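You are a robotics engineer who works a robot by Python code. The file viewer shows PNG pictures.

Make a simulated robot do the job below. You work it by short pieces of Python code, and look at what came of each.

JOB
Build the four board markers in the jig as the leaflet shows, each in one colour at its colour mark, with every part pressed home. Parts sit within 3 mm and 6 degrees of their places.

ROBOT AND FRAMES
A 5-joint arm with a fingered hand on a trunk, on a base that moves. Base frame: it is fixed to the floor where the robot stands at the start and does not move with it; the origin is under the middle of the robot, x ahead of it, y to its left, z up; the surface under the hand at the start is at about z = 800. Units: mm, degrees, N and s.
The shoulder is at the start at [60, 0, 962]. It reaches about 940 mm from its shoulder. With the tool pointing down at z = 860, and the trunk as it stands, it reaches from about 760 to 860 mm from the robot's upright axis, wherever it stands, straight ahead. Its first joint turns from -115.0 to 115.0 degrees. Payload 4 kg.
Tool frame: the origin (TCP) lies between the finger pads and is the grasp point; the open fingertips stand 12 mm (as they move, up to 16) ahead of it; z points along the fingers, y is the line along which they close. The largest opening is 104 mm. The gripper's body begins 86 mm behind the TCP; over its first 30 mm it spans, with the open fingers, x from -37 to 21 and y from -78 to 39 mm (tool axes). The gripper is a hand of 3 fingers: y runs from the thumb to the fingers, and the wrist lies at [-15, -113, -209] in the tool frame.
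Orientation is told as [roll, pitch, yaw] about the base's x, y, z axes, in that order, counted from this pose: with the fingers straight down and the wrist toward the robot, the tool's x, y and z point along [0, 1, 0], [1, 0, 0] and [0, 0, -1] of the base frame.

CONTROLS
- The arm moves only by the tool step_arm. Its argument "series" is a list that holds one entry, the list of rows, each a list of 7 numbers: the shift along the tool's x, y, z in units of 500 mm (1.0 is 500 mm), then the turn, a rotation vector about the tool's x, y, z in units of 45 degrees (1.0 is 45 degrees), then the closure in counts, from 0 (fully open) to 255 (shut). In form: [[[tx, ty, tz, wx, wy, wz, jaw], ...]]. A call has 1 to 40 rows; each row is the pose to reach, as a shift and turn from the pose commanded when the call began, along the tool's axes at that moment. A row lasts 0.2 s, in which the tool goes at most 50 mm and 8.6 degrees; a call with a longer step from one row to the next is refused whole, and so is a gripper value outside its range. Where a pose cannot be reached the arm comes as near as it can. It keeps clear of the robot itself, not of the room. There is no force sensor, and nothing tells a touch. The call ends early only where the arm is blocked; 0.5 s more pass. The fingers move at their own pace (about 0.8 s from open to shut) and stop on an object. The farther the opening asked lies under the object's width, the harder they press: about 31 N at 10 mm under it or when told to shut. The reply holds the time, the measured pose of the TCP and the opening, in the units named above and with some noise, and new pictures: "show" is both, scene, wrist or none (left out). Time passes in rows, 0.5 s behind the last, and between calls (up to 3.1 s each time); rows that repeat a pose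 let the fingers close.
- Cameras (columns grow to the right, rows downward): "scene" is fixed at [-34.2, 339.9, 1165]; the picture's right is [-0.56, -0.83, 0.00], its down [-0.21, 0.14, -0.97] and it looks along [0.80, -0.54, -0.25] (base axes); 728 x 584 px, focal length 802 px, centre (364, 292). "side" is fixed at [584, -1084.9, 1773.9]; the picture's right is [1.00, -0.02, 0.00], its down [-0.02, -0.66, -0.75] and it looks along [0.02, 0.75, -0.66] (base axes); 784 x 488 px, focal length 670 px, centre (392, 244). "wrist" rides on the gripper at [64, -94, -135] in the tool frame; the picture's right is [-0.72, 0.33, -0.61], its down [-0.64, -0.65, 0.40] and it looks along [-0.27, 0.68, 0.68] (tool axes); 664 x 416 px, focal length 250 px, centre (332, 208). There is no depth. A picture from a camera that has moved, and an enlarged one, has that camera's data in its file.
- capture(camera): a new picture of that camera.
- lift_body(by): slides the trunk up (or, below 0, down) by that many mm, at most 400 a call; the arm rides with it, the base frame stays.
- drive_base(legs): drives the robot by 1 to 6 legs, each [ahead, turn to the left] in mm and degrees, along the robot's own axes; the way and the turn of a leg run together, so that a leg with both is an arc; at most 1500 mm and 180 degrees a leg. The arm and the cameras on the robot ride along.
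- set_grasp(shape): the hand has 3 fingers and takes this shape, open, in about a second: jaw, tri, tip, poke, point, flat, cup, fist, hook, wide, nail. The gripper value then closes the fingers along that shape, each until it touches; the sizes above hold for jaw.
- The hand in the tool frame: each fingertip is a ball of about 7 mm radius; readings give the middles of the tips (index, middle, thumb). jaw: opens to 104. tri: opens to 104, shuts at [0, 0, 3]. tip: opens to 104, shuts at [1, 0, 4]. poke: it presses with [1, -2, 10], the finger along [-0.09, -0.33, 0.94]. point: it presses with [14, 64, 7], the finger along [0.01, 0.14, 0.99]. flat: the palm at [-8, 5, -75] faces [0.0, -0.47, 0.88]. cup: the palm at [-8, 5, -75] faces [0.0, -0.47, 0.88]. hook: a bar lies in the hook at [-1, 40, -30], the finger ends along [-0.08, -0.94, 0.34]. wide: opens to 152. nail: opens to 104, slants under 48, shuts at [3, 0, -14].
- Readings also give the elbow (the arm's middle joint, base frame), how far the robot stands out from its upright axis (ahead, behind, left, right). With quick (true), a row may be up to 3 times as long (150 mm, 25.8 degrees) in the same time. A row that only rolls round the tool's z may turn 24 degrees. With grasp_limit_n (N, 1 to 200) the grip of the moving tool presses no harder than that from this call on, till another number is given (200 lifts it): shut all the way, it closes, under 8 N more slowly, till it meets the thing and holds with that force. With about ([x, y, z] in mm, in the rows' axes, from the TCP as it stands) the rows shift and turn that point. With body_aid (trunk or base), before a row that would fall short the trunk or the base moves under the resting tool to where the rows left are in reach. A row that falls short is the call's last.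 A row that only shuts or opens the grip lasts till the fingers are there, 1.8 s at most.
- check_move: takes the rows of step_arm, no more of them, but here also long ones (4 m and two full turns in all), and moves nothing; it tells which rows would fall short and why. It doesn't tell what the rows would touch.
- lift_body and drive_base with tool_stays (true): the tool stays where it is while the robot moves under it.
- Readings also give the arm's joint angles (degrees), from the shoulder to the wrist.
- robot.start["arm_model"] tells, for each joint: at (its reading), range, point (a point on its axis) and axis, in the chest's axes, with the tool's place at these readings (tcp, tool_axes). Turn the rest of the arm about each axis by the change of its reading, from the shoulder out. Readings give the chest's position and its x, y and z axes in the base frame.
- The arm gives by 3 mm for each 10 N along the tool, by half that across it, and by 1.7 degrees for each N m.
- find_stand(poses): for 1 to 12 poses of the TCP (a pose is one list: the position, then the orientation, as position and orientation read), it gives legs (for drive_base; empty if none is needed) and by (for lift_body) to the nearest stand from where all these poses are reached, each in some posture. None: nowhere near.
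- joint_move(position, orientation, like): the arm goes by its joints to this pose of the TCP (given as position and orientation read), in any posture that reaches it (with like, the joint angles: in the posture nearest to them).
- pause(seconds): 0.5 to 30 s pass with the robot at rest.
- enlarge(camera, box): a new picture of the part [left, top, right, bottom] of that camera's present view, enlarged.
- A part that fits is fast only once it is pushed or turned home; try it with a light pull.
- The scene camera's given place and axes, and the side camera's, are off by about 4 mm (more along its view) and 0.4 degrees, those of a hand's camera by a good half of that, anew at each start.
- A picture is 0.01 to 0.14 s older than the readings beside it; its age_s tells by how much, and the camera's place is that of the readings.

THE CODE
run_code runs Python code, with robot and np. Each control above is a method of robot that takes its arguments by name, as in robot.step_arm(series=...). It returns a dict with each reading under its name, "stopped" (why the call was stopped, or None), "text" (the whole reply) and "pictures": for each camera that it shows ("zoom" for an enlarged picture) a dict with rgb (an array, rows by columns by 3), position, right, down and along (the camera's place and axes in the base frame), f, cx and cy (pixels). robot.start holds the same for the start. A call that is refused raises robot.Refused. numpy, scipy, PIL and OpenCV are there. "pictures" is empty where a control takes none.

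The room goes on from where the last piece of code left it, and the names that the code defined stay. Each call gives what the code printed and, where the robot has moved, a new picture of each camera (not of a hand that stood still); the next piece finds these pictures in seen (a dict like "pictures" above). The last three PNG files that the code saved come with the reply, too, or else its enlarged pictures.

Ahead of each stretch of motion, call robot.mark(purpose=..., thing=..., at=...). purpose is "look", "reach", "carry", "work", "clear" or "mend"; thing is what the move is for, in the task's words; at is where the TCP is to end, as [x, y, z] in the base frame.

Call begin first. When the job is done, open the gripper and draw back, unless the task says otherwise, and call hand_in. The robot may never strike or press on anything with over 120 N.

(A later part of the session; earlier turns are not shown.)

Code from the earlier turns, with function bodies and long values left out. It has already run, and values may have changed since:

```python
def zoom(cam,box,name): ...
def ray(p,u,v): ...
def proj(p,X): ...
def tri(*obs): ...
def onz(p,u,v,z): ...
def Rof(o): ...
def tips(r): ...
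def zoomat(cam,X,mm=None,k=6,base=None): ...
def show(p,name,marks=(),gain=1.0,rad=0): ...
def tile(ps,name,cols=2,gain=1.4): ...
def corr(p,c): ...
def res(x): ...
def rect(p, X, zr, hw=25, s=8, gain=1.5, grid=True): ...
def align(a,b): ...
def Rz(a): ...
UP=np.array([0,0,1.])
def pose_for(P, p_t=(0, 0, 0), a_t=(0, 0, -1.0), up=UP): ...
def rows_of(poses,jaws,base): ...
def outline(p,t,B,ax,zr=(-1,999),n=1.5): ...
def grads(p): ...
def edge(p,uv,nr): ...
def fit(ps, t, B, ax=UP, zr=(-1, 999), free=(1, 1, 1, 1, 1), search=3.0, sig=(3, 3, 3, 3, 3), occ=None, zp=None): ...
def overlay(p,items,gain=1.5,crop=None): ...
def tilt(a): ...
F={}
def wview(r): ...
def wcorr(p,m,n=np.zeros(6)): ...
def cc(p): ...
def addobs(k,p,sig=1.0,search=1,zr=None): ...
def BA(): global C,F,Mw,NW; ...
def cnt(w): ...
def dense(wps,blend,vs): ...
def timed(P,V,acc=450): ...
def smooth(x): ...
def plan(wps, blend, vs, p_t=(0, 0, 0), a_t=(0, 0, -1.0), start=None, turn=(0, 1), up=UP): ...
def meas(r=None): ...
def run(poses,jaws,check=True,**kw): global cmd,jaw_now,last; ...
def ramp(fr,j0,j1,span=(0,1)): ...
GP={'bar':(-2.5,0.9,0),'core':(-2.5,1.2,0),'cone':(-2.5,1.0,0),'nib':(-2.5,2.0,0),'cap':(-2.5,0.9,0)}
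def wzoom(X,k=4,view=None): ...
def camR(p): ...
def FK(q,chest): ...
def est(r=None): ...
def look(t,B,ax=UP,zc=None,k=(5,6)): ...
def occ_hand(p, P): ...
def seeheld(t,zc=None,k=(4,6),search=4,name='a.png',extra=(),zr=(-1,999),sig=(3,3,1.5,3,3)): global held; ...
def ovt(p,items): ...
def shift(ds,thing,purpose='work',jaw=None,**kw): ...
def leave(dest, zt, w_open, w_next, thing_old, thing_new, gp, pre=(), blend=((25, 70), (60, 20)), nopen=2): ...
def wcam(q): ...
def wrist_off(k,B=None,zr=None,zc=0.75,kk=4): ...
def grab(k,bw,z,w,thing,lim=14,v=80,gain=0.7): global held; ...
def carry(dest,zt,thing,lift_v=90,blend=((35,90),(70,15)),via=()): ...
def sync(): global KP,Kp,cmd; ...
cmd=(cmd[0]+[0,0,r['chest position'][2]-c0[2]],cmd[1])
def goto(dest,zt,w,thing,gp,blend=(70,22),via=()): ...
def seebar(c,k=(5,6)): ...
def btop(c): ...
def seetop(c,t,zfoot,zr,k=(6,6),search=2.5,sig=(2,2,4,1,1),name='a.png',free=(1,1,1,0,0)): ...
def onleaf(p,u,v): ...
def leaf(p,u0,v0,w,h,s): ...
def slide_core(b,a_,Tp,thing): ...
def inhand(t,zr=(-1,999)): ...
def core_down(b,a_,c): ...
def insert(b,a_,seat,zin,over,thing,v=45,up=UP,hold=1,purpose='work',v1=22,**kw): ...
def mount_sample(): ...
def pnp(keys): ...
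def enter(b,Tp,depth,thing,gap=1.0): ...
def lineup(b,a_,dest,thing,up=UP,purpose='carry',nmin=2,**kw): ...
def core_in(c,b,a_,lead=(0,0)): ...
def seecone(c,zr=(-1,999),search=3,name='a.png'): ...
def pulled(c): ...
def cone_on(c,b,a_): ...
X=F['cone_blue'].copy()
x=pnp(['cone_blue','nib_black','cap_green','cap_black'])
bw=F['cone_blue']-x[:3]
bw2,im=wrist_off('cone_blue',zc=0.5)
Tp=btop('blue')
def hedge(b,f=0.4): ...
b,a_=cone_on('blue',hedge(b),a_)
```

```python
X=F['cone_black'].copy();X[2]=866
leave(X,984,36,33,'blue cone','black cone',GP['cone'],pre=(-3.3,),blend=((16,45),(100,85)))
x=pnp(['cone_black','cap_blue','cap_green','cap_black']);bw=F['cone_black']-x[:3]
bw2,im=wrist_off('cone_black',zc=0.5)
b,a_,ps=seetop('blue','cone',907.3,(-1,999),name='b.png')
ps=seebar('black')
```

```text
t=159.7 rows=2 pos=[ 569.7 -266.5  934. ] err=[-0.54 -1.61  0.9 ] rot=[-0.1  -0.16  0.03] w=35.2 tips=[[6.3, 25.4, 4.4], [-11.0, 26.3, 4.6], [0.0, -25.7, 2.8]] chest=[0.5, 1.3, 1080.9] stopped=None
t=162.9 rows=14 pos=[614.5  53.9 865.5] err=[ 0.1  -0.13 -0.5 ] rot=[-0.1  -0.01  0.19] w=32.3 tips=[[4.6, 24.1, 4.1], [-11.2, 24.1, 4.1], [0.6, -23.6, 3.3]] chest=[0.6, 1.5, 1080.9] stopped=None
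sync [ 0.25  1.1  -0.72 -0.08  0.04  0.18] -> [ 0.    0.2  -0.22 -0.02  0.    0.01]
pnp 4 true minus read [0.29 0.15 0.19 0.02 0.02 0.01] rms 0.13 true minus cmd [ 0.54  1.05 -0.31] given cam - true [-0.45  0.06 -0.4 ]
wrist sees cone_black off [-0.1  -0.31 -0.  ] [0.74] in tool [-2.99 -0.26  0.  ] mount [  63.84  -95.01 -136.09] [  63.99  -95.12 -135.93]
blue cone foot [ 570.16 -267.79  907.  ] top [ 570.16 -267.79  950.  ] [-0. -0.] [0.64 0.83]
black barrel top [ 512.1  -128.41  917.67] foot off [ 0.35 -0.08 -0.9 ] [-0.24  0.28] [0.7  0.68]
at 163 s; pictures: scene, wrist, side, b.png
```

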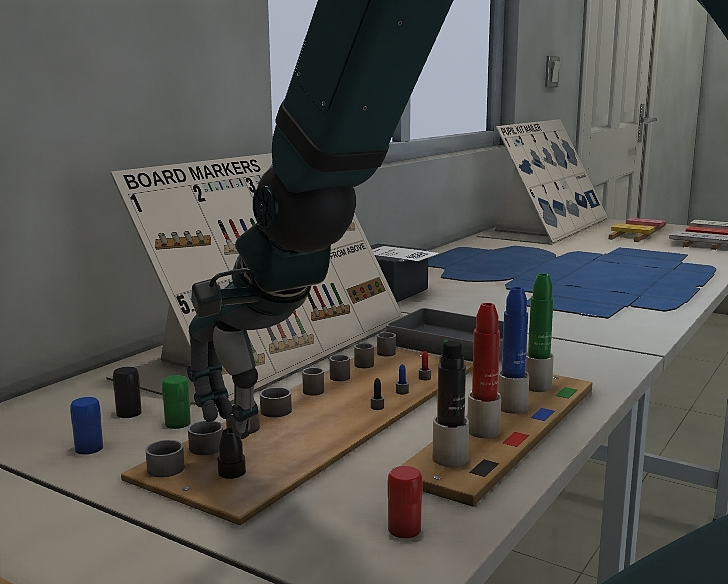

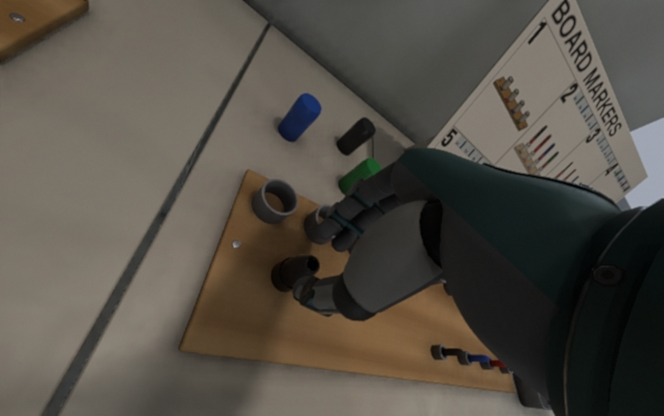

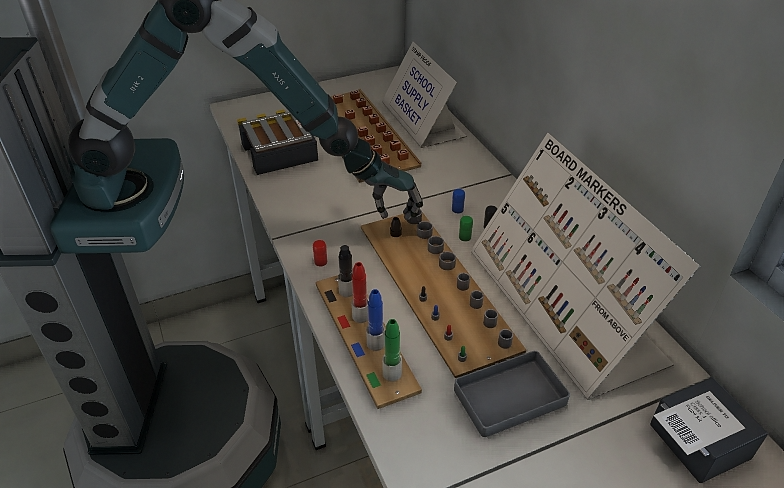

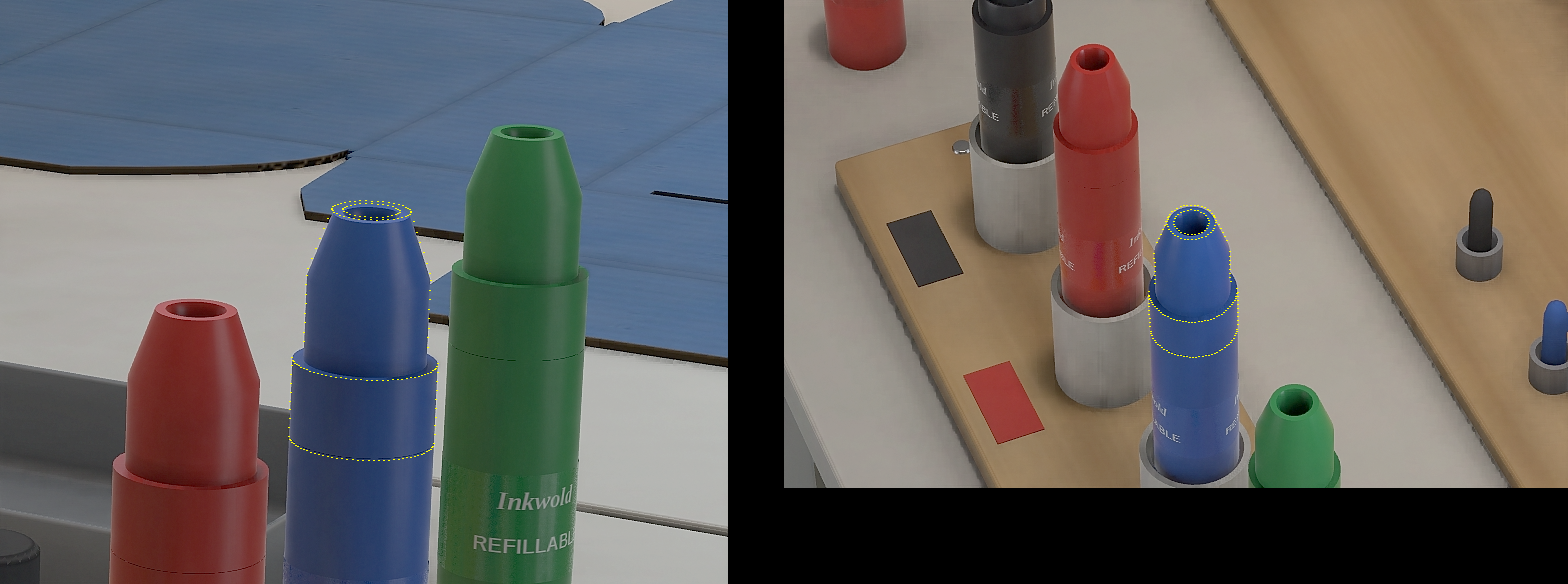

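```python
grab('cone_black',(bw+bw2)/2,834.7,13,'black cone',lim=14,gain=0.6)
Tp=btop('black')
carry([Tp[0],Tp[1],935],957,'black cone',lift_v=150,blend=((110,80),(45,14)))
b,a_,ps=seecone('black')
```

```text
correction [-0.27 -0.88]
t=165.3 rows=5 pos=[611.2  53.1 834.2] err=[-2.93 -0.25 -0.5 ] rot=[-0.1  -0.01  0.26] w=18.2 tips=[[6.0, 14.1, 3.6], [-11.4, 13.1, 3.0], [0.2, -14.6, 1.7]] chest=[0.6, 1.4, 1080.9] stopped=None
t=168.0 rows=11 pos=[ 511.3 -128.8  960.3] err=[-1.09 -1.97 -1.58] rot=[-0.16 -0.16 -0.19] w=17.3 tips=[[6.3, 13.0, 4.0], [-10.7, 12.6, 3.9], [0.2, -14.6, 1.7]] chest=[0.4, 1.4, 1080.9] stopped=None
sync [-0.82 -1.42 -1.37 -0.14 -0.17 -0.2 ] -> [-0.19 -0.27 -0.36 -0.01 -0.03 -0.01]
held foot [ 509.66 -131.36  935.42] tilt [ 1.91 -0.56] q [0.73 0.79] moved in hand [-1.69 -1.47  1.79] [ 2.08 -0.7 ]
in tool [-3.51 -0.96 25.09] [ 0.03 -2.19] at grip [-3.53 -0.11  3.02]
off [-2.44 -2.95 17.75] over seat 27.918978817759694
at 168 s; pictures: scene, wrist, side, a.png
```

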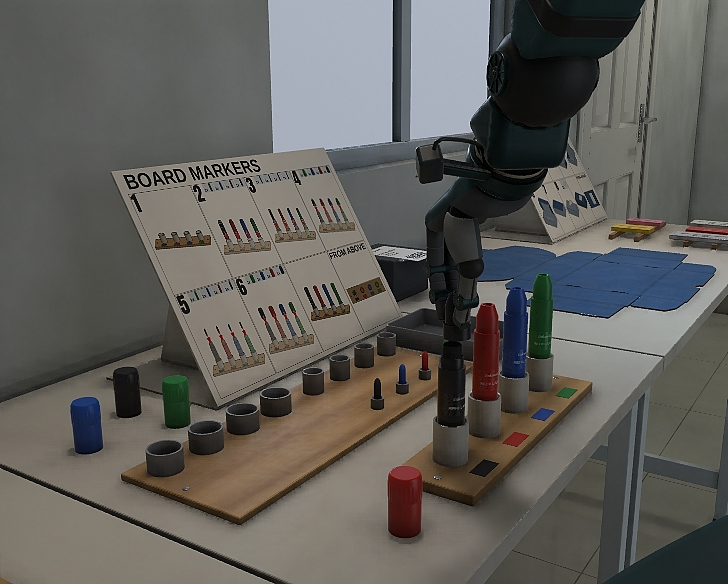

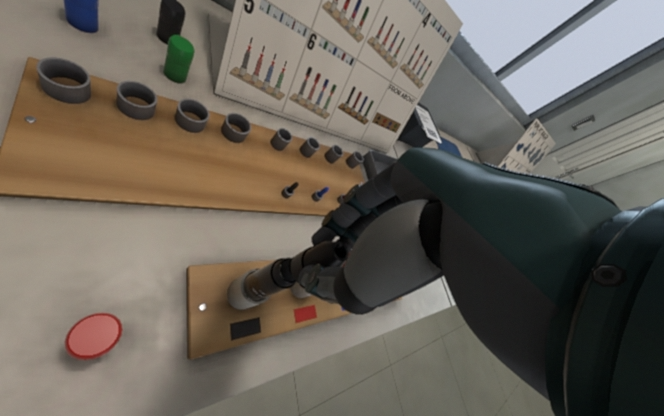

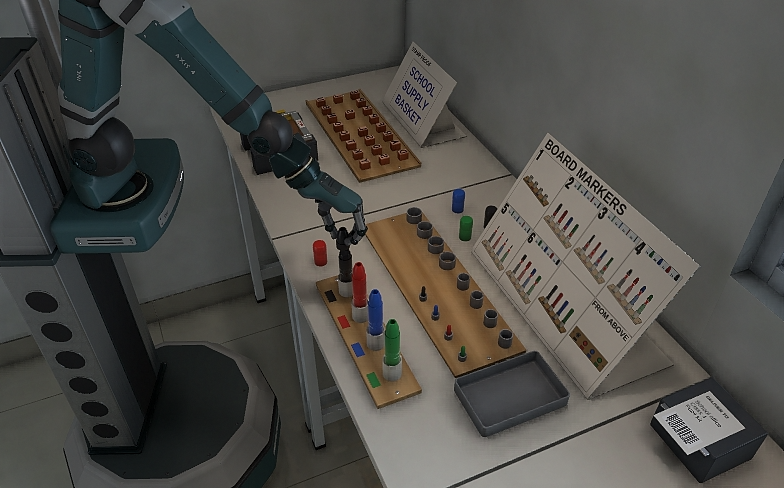

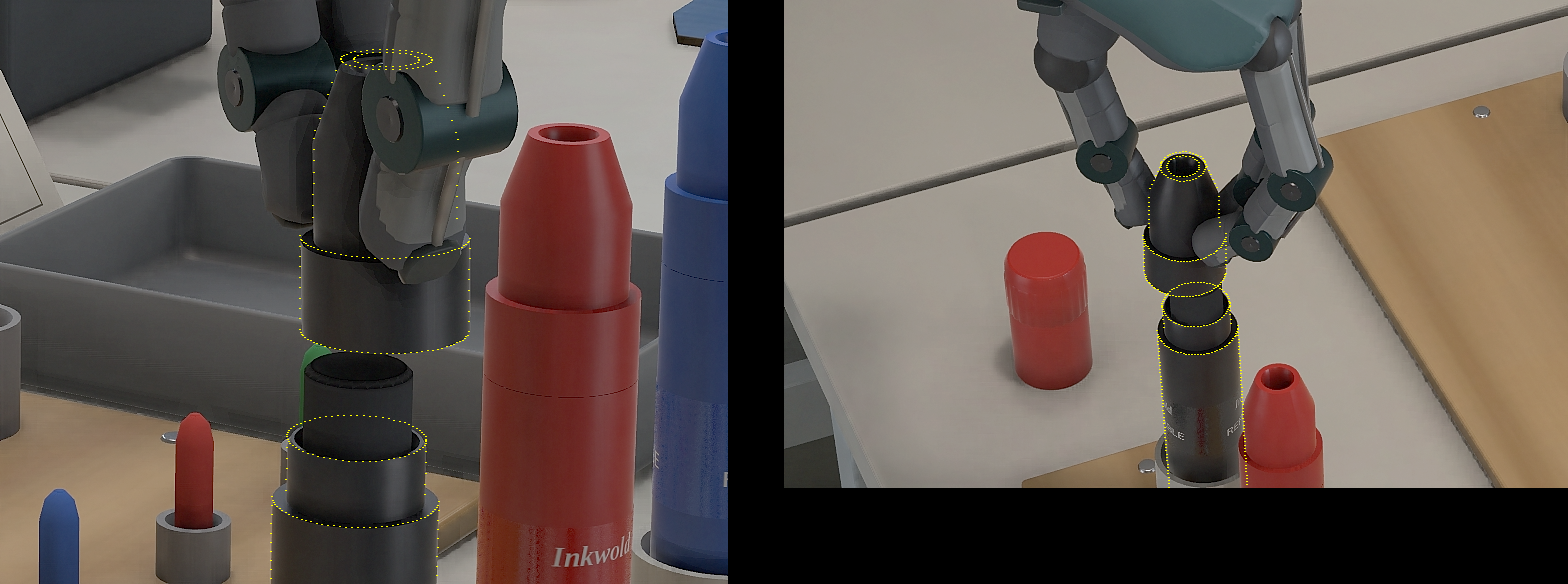

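```python
def cone_on(c,b,a_):
    Tp=btop(c)
    insert(b,a_,[Tp[0],Tp[1],920.5],11.5,0,c+' cone',v=40,v1=16,purpose='carry')
    b,a_,ps=seecone(c)
    assert np.hypot(*(b-Tp)[:2])<2.0
    insert(b,a_,[Tp[0],Tp[1],907.3],11.5,2.5,c+' cone',v=25,v1=12)
    b,a_,ps=seecone(c,search=4)
    assert b[2]<909.5 and np.hypot(*tilt(a_))<3
    shift([-3,-5.5,-5.5,0,5],c+' cone')
    b,a_,ps=seecone(c,search=3);pulled(c);return b,a_
b,a_=cone_on('black',hedge(b),a_)
```

```text
t=169.2 rows=4 pos=[ 513.6 -125.2  945.8] err=[ 0.1  -0.86 -0.83] rot=[ 0.04 -0.09 -0.17] w=17.3 tips=[[6.3, 13.0, 4.0], [-10.7, 12.6, 3.9], [0.2, -14.6, 1.7]] chest=[0.6, 1.3, 1080.9] stopped=None
held foot [ 512.53 -127.59  921.86] tilt [ 0.05 -0.11] q [0.76 0.77] moved in hand [-0.37  0.32  0.49] [0.05 0.04]
in tool [-3.32 -1.38 24.58] [-0.03 -2.24] at grip [-3.31 -0.54  3.02]
off [0.43 0.82 4.19] over seat 14.357260647160615
t=170.7 rows=5 pos=[ 512.4 -126.4  932.1] err=[-0.65 -1.28  2.54] rot=[ 0.08 -0.23 -0.28] w=16.2 tips=[[6.3, 13.2, 3.4], [-10.7, 12.6, 3.9], [0.3, -15.8, 2.5]] chest=[0.4, 1.4, 1080.9] stopped=None
held foot [ 512.39 -128.89  907.07] tilt [-0.17 -0.34] q [0.71 0.71] moved in hand [ 0.62 -0.29 -0.07] [-0.09 -0.31]
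in tool [-3.41 -0.7  24.68] [ 0.29 -2.25] at grip [-3.52  0.15  3.02]
off [  0.29  -0.47 -10.6 ] over seat -0.4283467638009597
t=172.1 rows=5 pos=[ 512.5 -126.5  934.9] err=[-0.55 -1.38  0.34] rot=[ 0.05 -0.01 -0.38] w=15.9 tips=[[6.7, 12.5, 4.4], [-10.7, 12.6, 3.9], [0.3, -15.8, 2.5]] chest=[0.5, 1.4, 1080.8] stopped=None
held foot [ 511.89 -129.45  909.  ] tilt [-0.4  -0.26] q [0.81 0.73] moved in hand [-0.04 -0.24 -0.94] [-0.44  0.09]
in tool [-3.65 -0.7  25.62] [ 0.34 -1.8 ] at grip [-3.78  0.01  3.01]
off [-0.21 -1.04 -8.67] over seat 1.5015414115334806
at 172 s; pictures: scene, wrist, side, a.png, b.png
```

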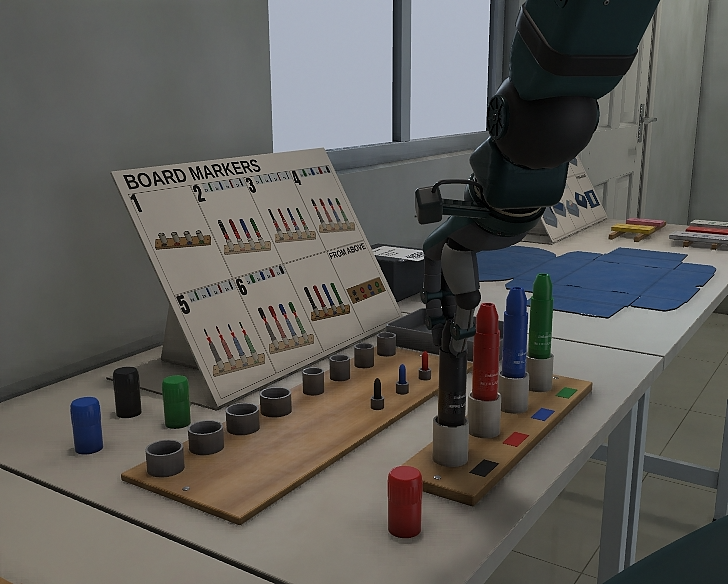

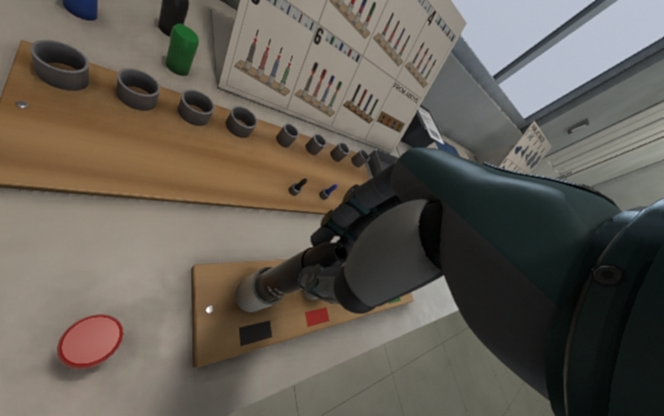

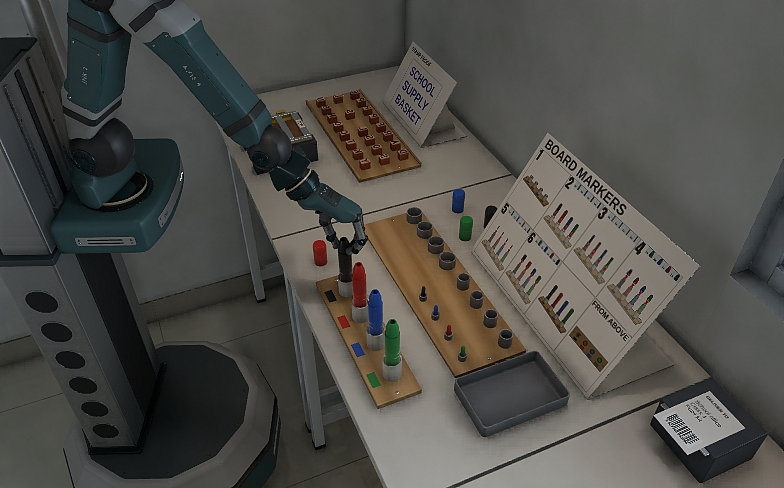

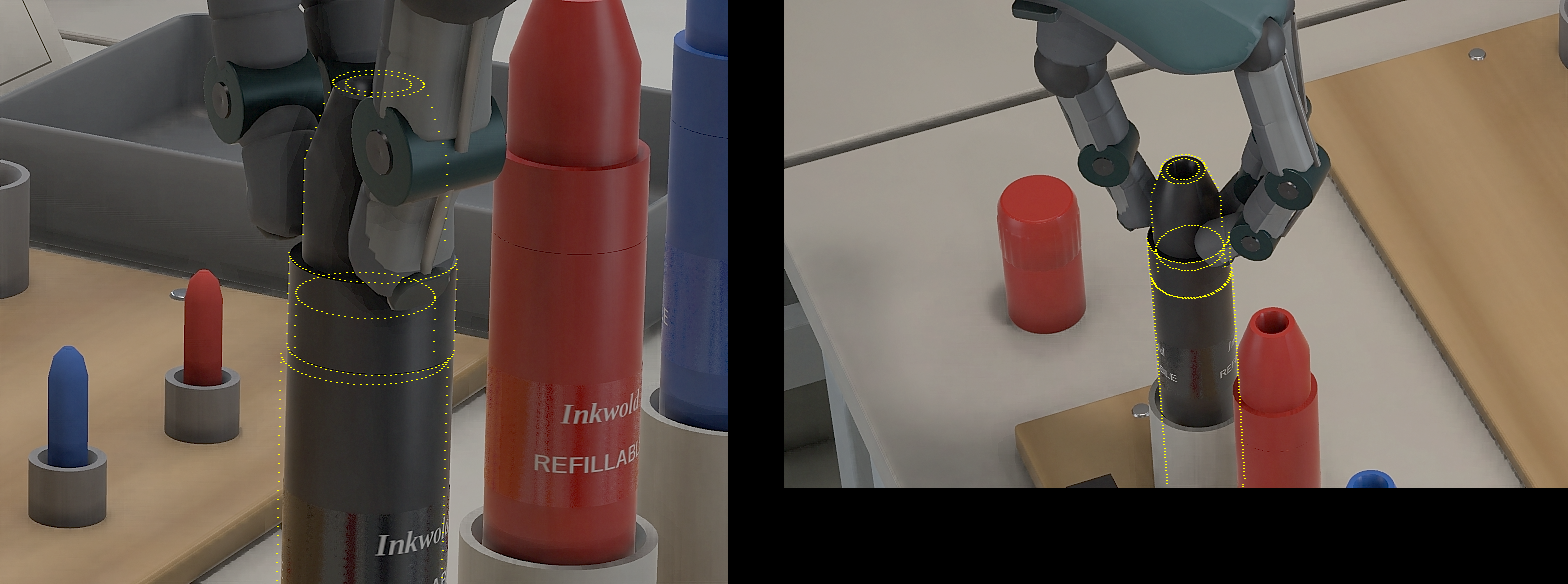

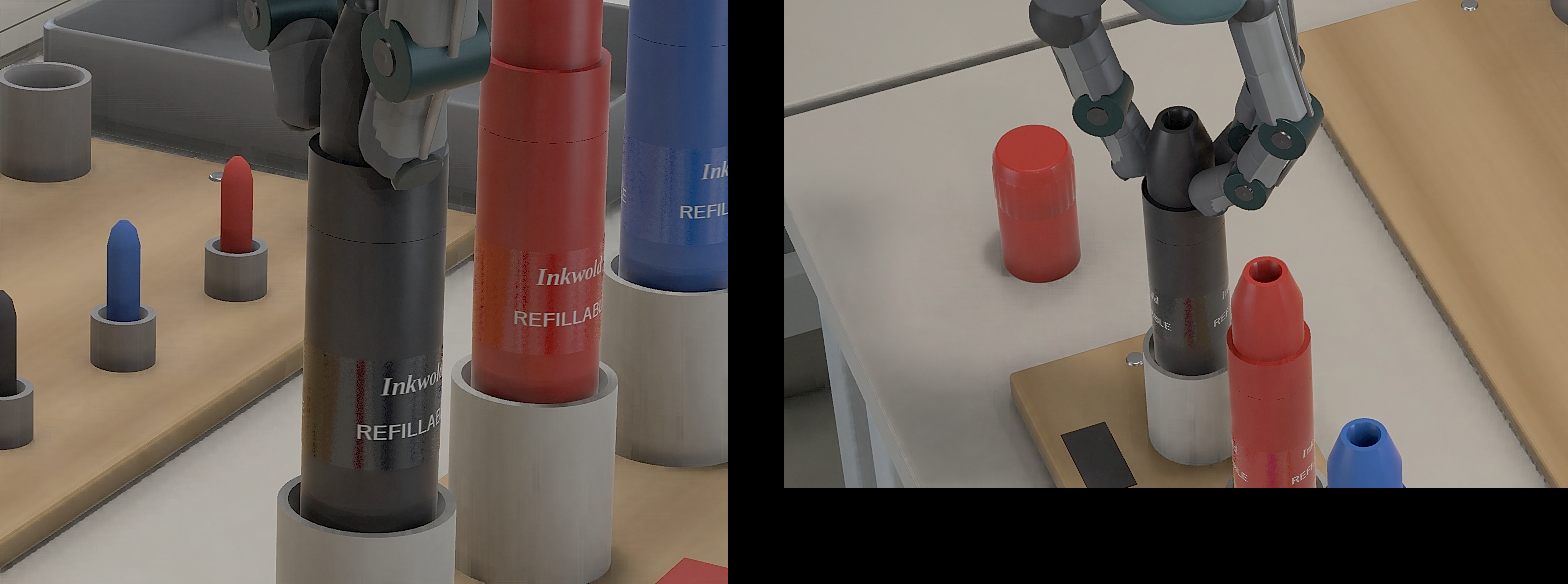

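```python
GP['nib']=(1,0,0)
X=F['nib_black'].copy();X[2]=905
leave(X,984,36,60,'black cone','black nib',GP['nib'],pre=(-2.8,),blend=((16,45),(75,70)))
r=robot.set_grasp(shape='tip');last=r;jaw_now=0.0;print(r['text'])
CONE={}
def seeconetop(c,name='b.png'):
    J=F['jig_'+c];B=np.array([J[0],J[1],907.0]);ps=look('cone',B,zc=30,k=(6,6))
    b,a_,q=fit(ps,'cone',B,search=2.5,occ=occ_hand,sig=(2,2,1,1,1),free=(1,1,1,0,0));CONE[c]=b+[0,0,42.6];print(c,'cone top',CONE[c],q);return ps
for c in('black','red','blue','green'):seeconetop(c)
```

```text
t=173.4 rows=2 pos=[ 513.1 -126.3  930.5] err=[ 0.05 -1.18 -1.26] rot=[ 0.05 -0.01 -0.38] w=36.0 tips=[[5.4, 24.3, 4.1], [-10.8, 25.5, 3.7], [-0.5, -25.4, 2.7]] chest=[0.5, 1.4, 1080.9] stopped=None
t=175.7 rows=10 pos=[ 663.  -150.5  904.9] err=[-0.58  0.64 -0.1 ] rot=[ 0.1  -0.03 -0.15] w=58.1 tips=[[6.4, 37.1, 3.1], [-11.7, 36.6, 3.8], [-0.2, -38.1, 3.3]] chest=[0.6, 1.4, 1080.9] stopped=None
sync [-0.66  1.54 -0.04  0.08 -0.02 -0.08] -> [-0.13  0.31 -0.01  0.01 -0.   -0.  ]
time_s: 176.6
position: [662.7, -150.5, 905.3]
orientation: [0.1, 0.0, -15.6]
width: 96.7
shape: tip
fingertips: [[0.3, 57.9, 2.0], [-9.1, -2.7, -41.8], [0.0, -59.0, 1.4]]
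joint angles: [15.4, 35.4, 0.0, 98.9, 0.0, 8.6, 0.1]
elbow: [280.2, -60.5, 1336.6]
trunk travel left (down, up): [-595.0, 395.0]
robot x, y, heading: [-0.5, 0.2, -0.0]
stands out: [729.0, 286.0, 326.0, 326.0]
chest position: [0.6, 1.3, 1080.9]
chest axes: [[1.0, 0.0, 0.0], [0.0, 1.0, 0.0], [0.0, 0.0, 1.0]]
black cone top [ 512.73 -129.35  949.6 ] [0.64 0.73]
red cone top [ 540.5  -197.91  949.61] [0.64 0.78]
blue cone top [ 570.11 -267.69  949.43] [0.66 0.82]
green cone top [ 598.42 -337.25  949.47] [0.6  0.79]
at 177 s; pictures: scene, wrist, side, 632_zoom.png, 633_zoom.png, 634_zoom.png
```

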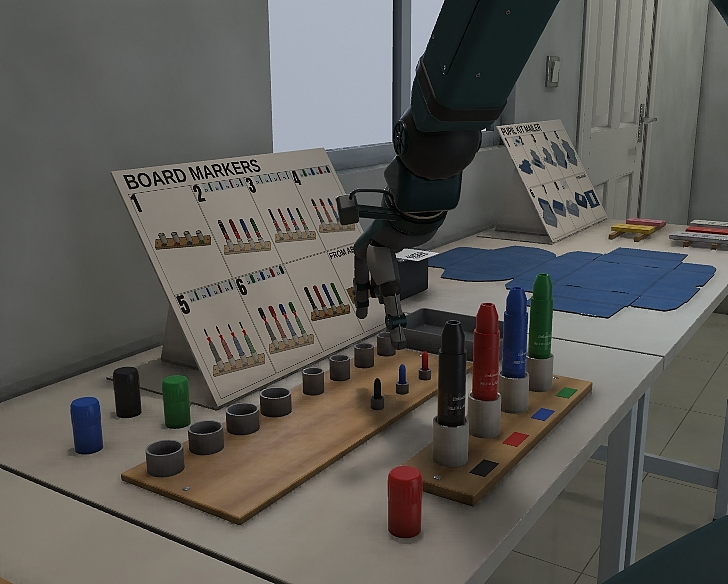

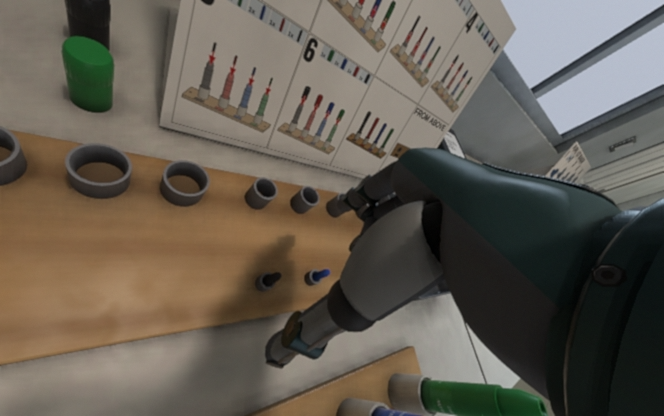

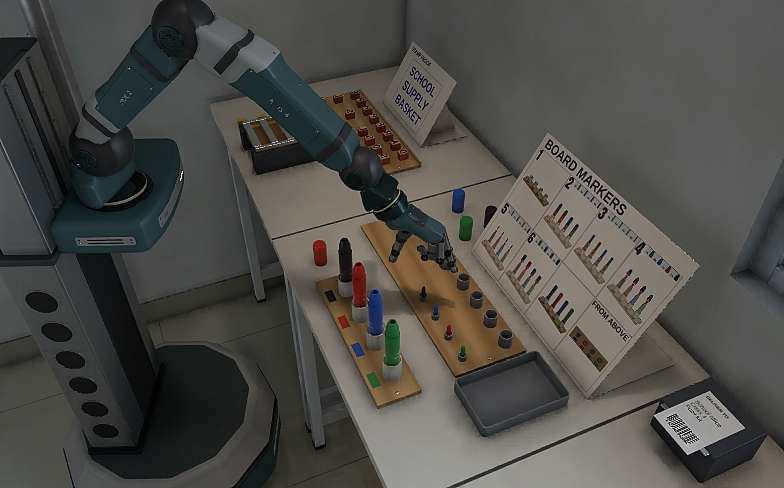

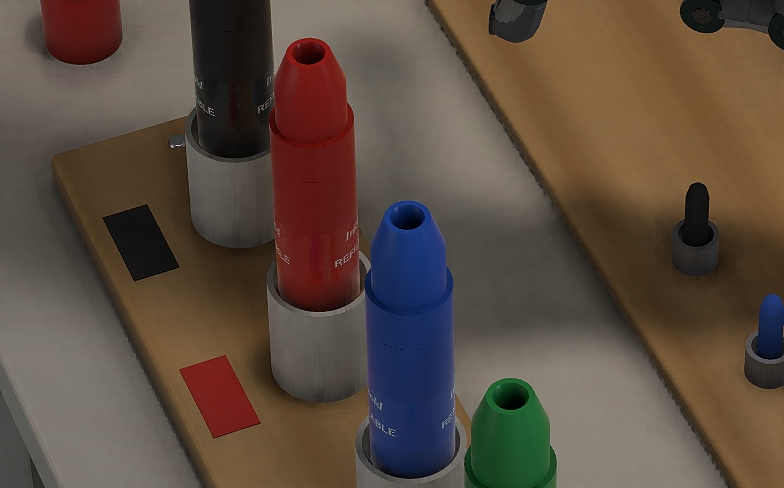

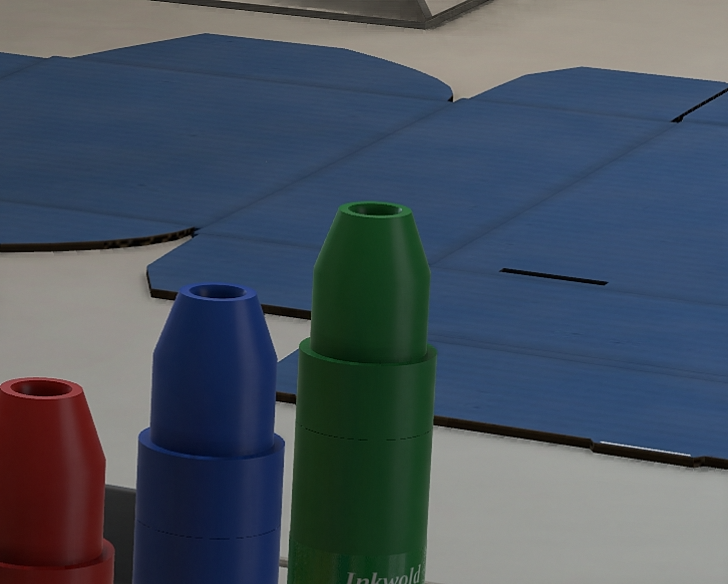

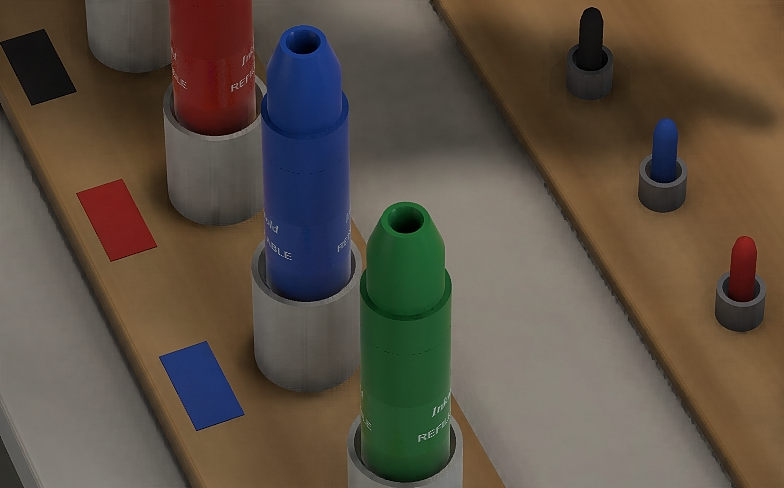

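```python
GP['nib']=(0.3,0,0)
X=F['nib_black'].copy();X[2]=860
poses,fr=plan([[X[0],X[1],880],X],[5],[90,70],GP['nib'],turn=(0,0.5))
robot.mark(purpose='reach',thing='black nib',at=[float(v) for v in poses[-1][0]])
run(poses,ramp(fr,60,cnt(22),(0,0.5)));sync()
def occ_hand(p,P):
    pp,RR=est();Tt=np.array(last['fingertips']);o=p['position'];m=np.zeros(len(P),bool);D=P-o;Ln=np.linalg.norm(D,axis=1);D=D/Ln[:,None]
    for i,tp in enumerate(Tt):
        if i==1 and last['shape']=='tip':continue
        sg=1 if i<2 else -1
        for off,rad in[((0,0,0),8.5),((0,5,-7),9),((0,10,-14),11),((0,14,-25),11),((0,16,-36),11),((0,16,-50),14)]:
            c=pp+RR@(tp+np.array(off)*[1,sg*(1 if i<2 else .6),1]);s=(c-o)@D.T;dist=np.linalg.norm(o+D*s[:,None]-c,axis=1);m|=(dist<rad)&(s<Ln+(8 if last['shape']!='tip' else 2))
    return m
bw2,im=wrist_off('nib_black',zc=1.0,kk=6)
tile([im]+[ovt(p,[('nib',F['nib_black'],UP)]) for p in look('nib',F['nib_black'],zc=42,k=(9,9))],'a.png',2,1)
```

```text
t=178.1 rows=4 pos=[ 663.7 -151.4  859.1] err=[-0.07 -0.94 -0.9 ] rot=[ 0.    0.   -0.21] w=28.5 tips=[[0.6, 20.0, 4.2], [-9.5, -4.3, -47.1], [0.3, -21.0, 3.6]] chest=[0.5, 1.4, 1080.9] stopped=None
sync [ 0.15 -0.34 -0.66  0.01 -0.06 -0.2 ] -> [ 0.03 -0.08 -0.15  0.   -0.   -0.02]
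wrist sees nib_black off [-0.66  0.85 -0.  ] [0.89] in tool [ 1.23 -1.1  -0.  ] mount [  63.8   -95.04 -136.05] [  63.2   -95.48 -135.51]
at 178 s; pictures: scene, wrist, side, a.png
```

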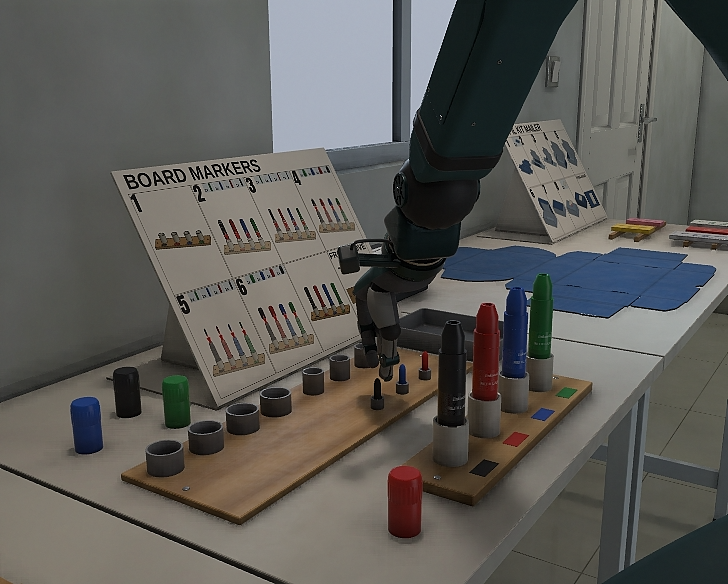

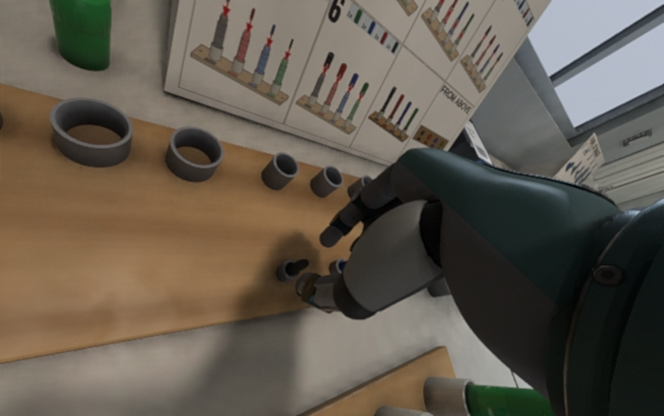

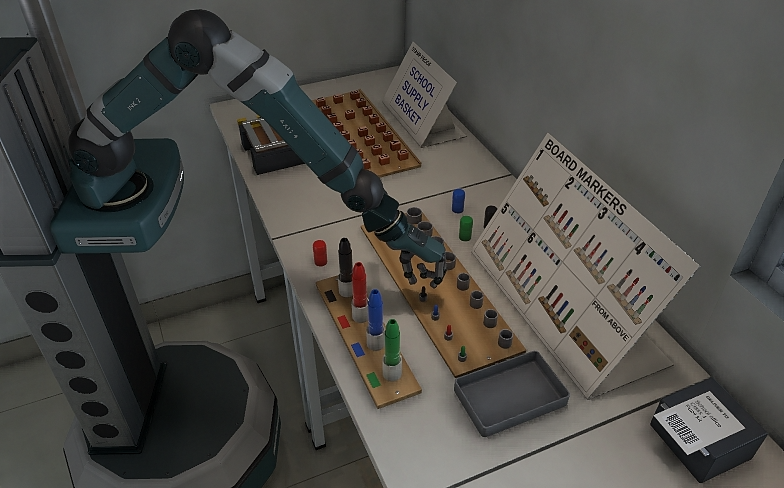

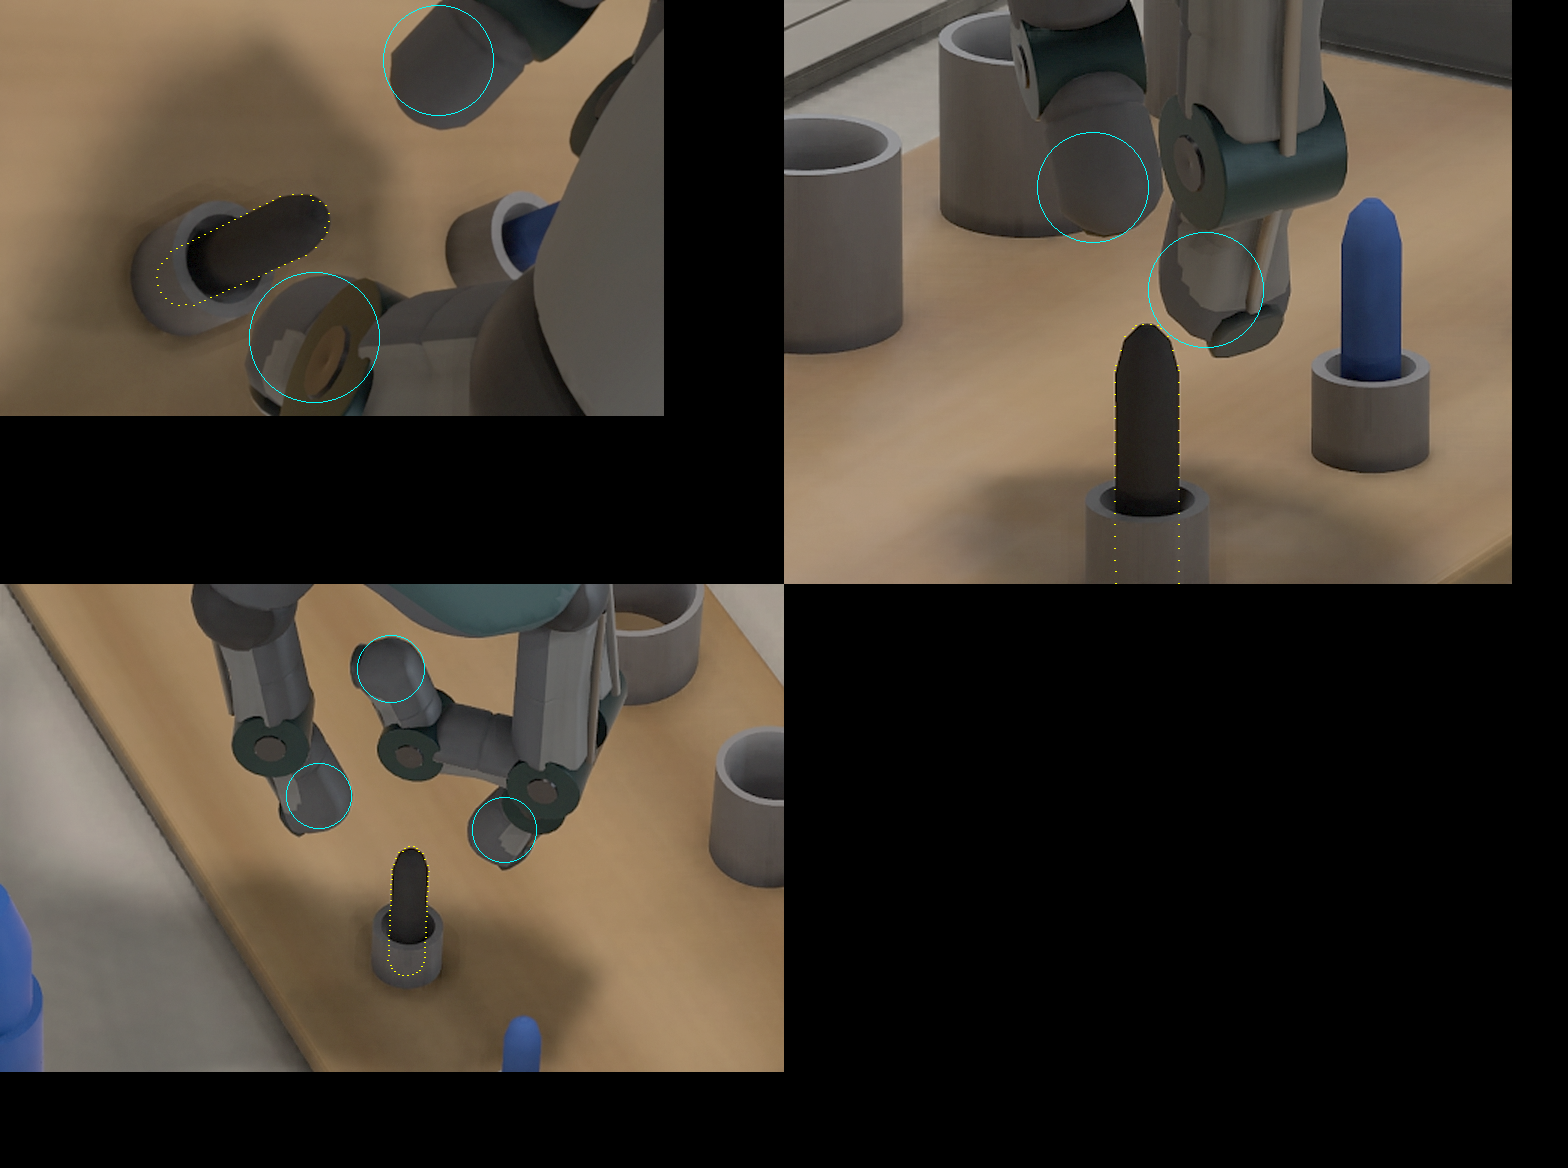

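```python
GP['nib']=(0.0,-0.3,0)
def godown(k,bw,z,w,thing,gain=0.7,v=60):
    gp=np.array(GP[k.split('_')[0]],float);pp,RR=est();X0=cmd[0]+cmd[1]@gp
    d=gain*(bw-(pp+RR@gp))+(1-gain)*(F[k]-X0);X=X0+d;X[2]=z;print('correction',d[:2])
    poses,fr=plan([[X[0],X[1],X0[2]-0.5*(X0[2]-z)],X],[5],[v,v],gp,turn=(0,0.5))
    robot.mark(purpose='reach',thing=thing,at=[float(x) for x in poses[-1][0]])
    return run(poses,cnt(w))
godown('nib_black',bw2,839.3,18,'black nib')
bw2,im=wrist_off('nib_black',zc=0.8,kk=6)
tile([im]+[ovt(p,[('nib',F['nib_black'],UP)]) for p in look('nib',F['nib_black'],zc=28,k=(9,9))],'a.png',2,1)
```

```text
correction [-0.21  1.06]
t=179.3 rows=3 pos=[ 663.  -150.2  838.8] err=[-0.59 -0.72 -0.5 ] rot=[ 0.1  -0.03 -0.29] w=14.0 tips=[[-0.2, 14.6, 3.8], [-9.2, -4.2, -48.2], [-0.3, -16.0, 2.6]] chest=[0.7, 1.3, 1080.8] stopped=None
wrist sees nib_black off [-1.19  0.6  -0.  ] [0.85] in tool [-0.19 -0.71 -0.  ] mount [  63.75  -95.07 -136.  ] [  62.83  -95.71 -135.15]
at 180 s; pictures: scene, wrist, side, a.png
```

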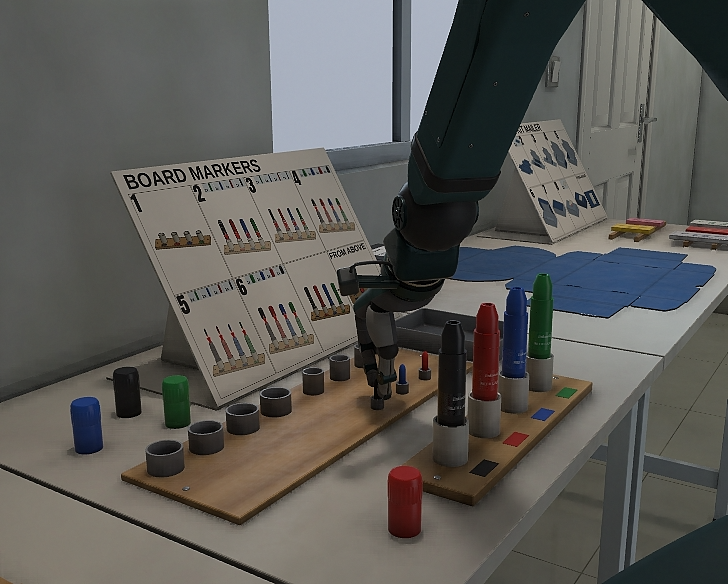

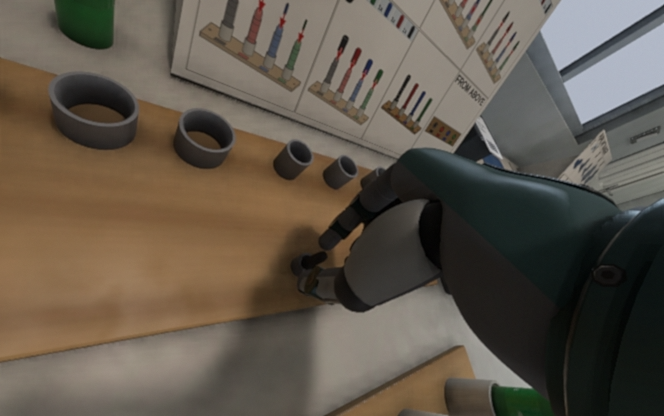

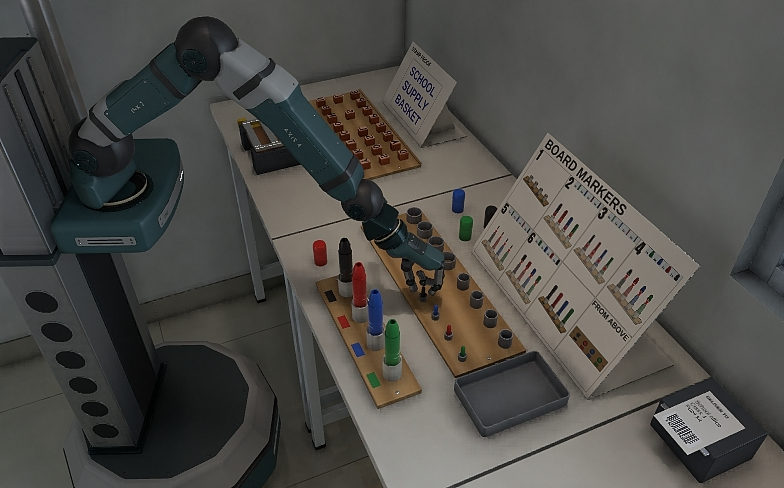

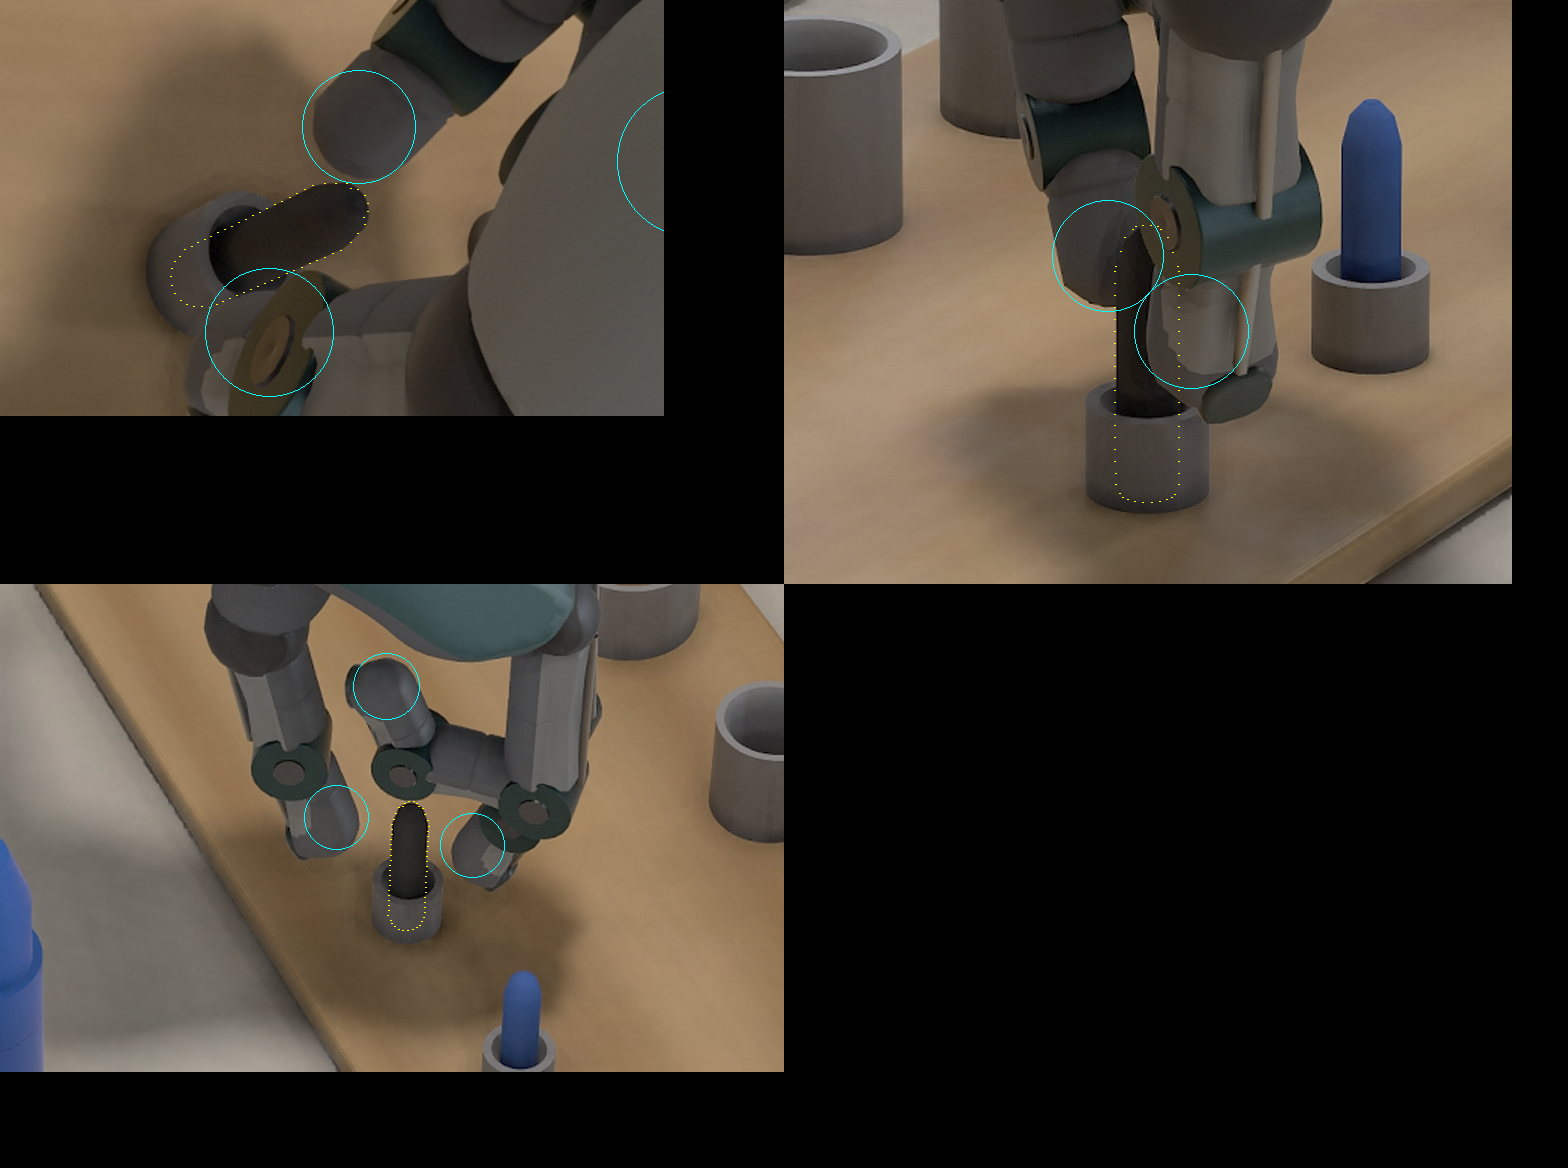

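```python
robot.mark(purpose='reach',thing='black nib',at=[float(v) for v in cmd[0]])
run([cmd],cnt(1),grasp_limit_n=8)
pp,RR=est();held=(RR.T@(F['nib_black']-pp),np.array([0,0,-1.]))
def seenib(search=2.5,zr=(-1,999),name='a.png',extra=(),sig=(1.5,1.5,1.5,5,5)):
    global held
    p_,R_=est();B=p_+R_@held[0];ax=R_@held[1];ps=look('nib',B,ax,14,(8,8))
    b,a_,q=fit(ps,'nib',B,ax,zr=zr,search=search,occ=occ_hand,sig=sig,zp=20)
    w=wcam(zoomat('wrist',b+a_*18,k=6,base=mount_sample()))
    print('nib foot',b,'tilt',tilt(a_),'q',q,'moved in hand',b-B,tilt(a_)-tilt(ax))
    tile([overlay(p,[('nib',b,a_)]+list(extra)) for p in ps]+[overlay(w,[('nib',b,a_)])],name,2,1)
    held=(R_.T@(b-p_),R_.T@a_);print('in tool',held[0],tilt(-held[1]),'at grip',held[0]+held[1]*(held[0][2]-3.5))
    return b,a_,ps
b,a_,ps=seenib(zr=(13,999))
```

```text
t=180.8 rows=1 pos=[ 663.2 -150.4  838.9] err=[-0.39 -0.92 -0.4 ] rot=[ 0.1  -0.03 -0.29] w=6.5 tips=[[2.2, 7.6, 3.8], [-9.2, -4.4, -51.8], [0.3, -11.7, 2.8]] chest=[0.7, 1.3, 1080.8] stopped=None
nib foot [ 662.47 -149.91  808.43] tilt [0.37 0.61] q [1.   0.58] moved in hand [-1.38  0.26  0.26] [0.45 0.7 ]
in tool [-0.56 -1.13 30.35] [-0.8  -0.24] at grip [-0.18 -1.02  3.5 ]
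at 181 s; pictures: scene, wrist, side, a.png
```

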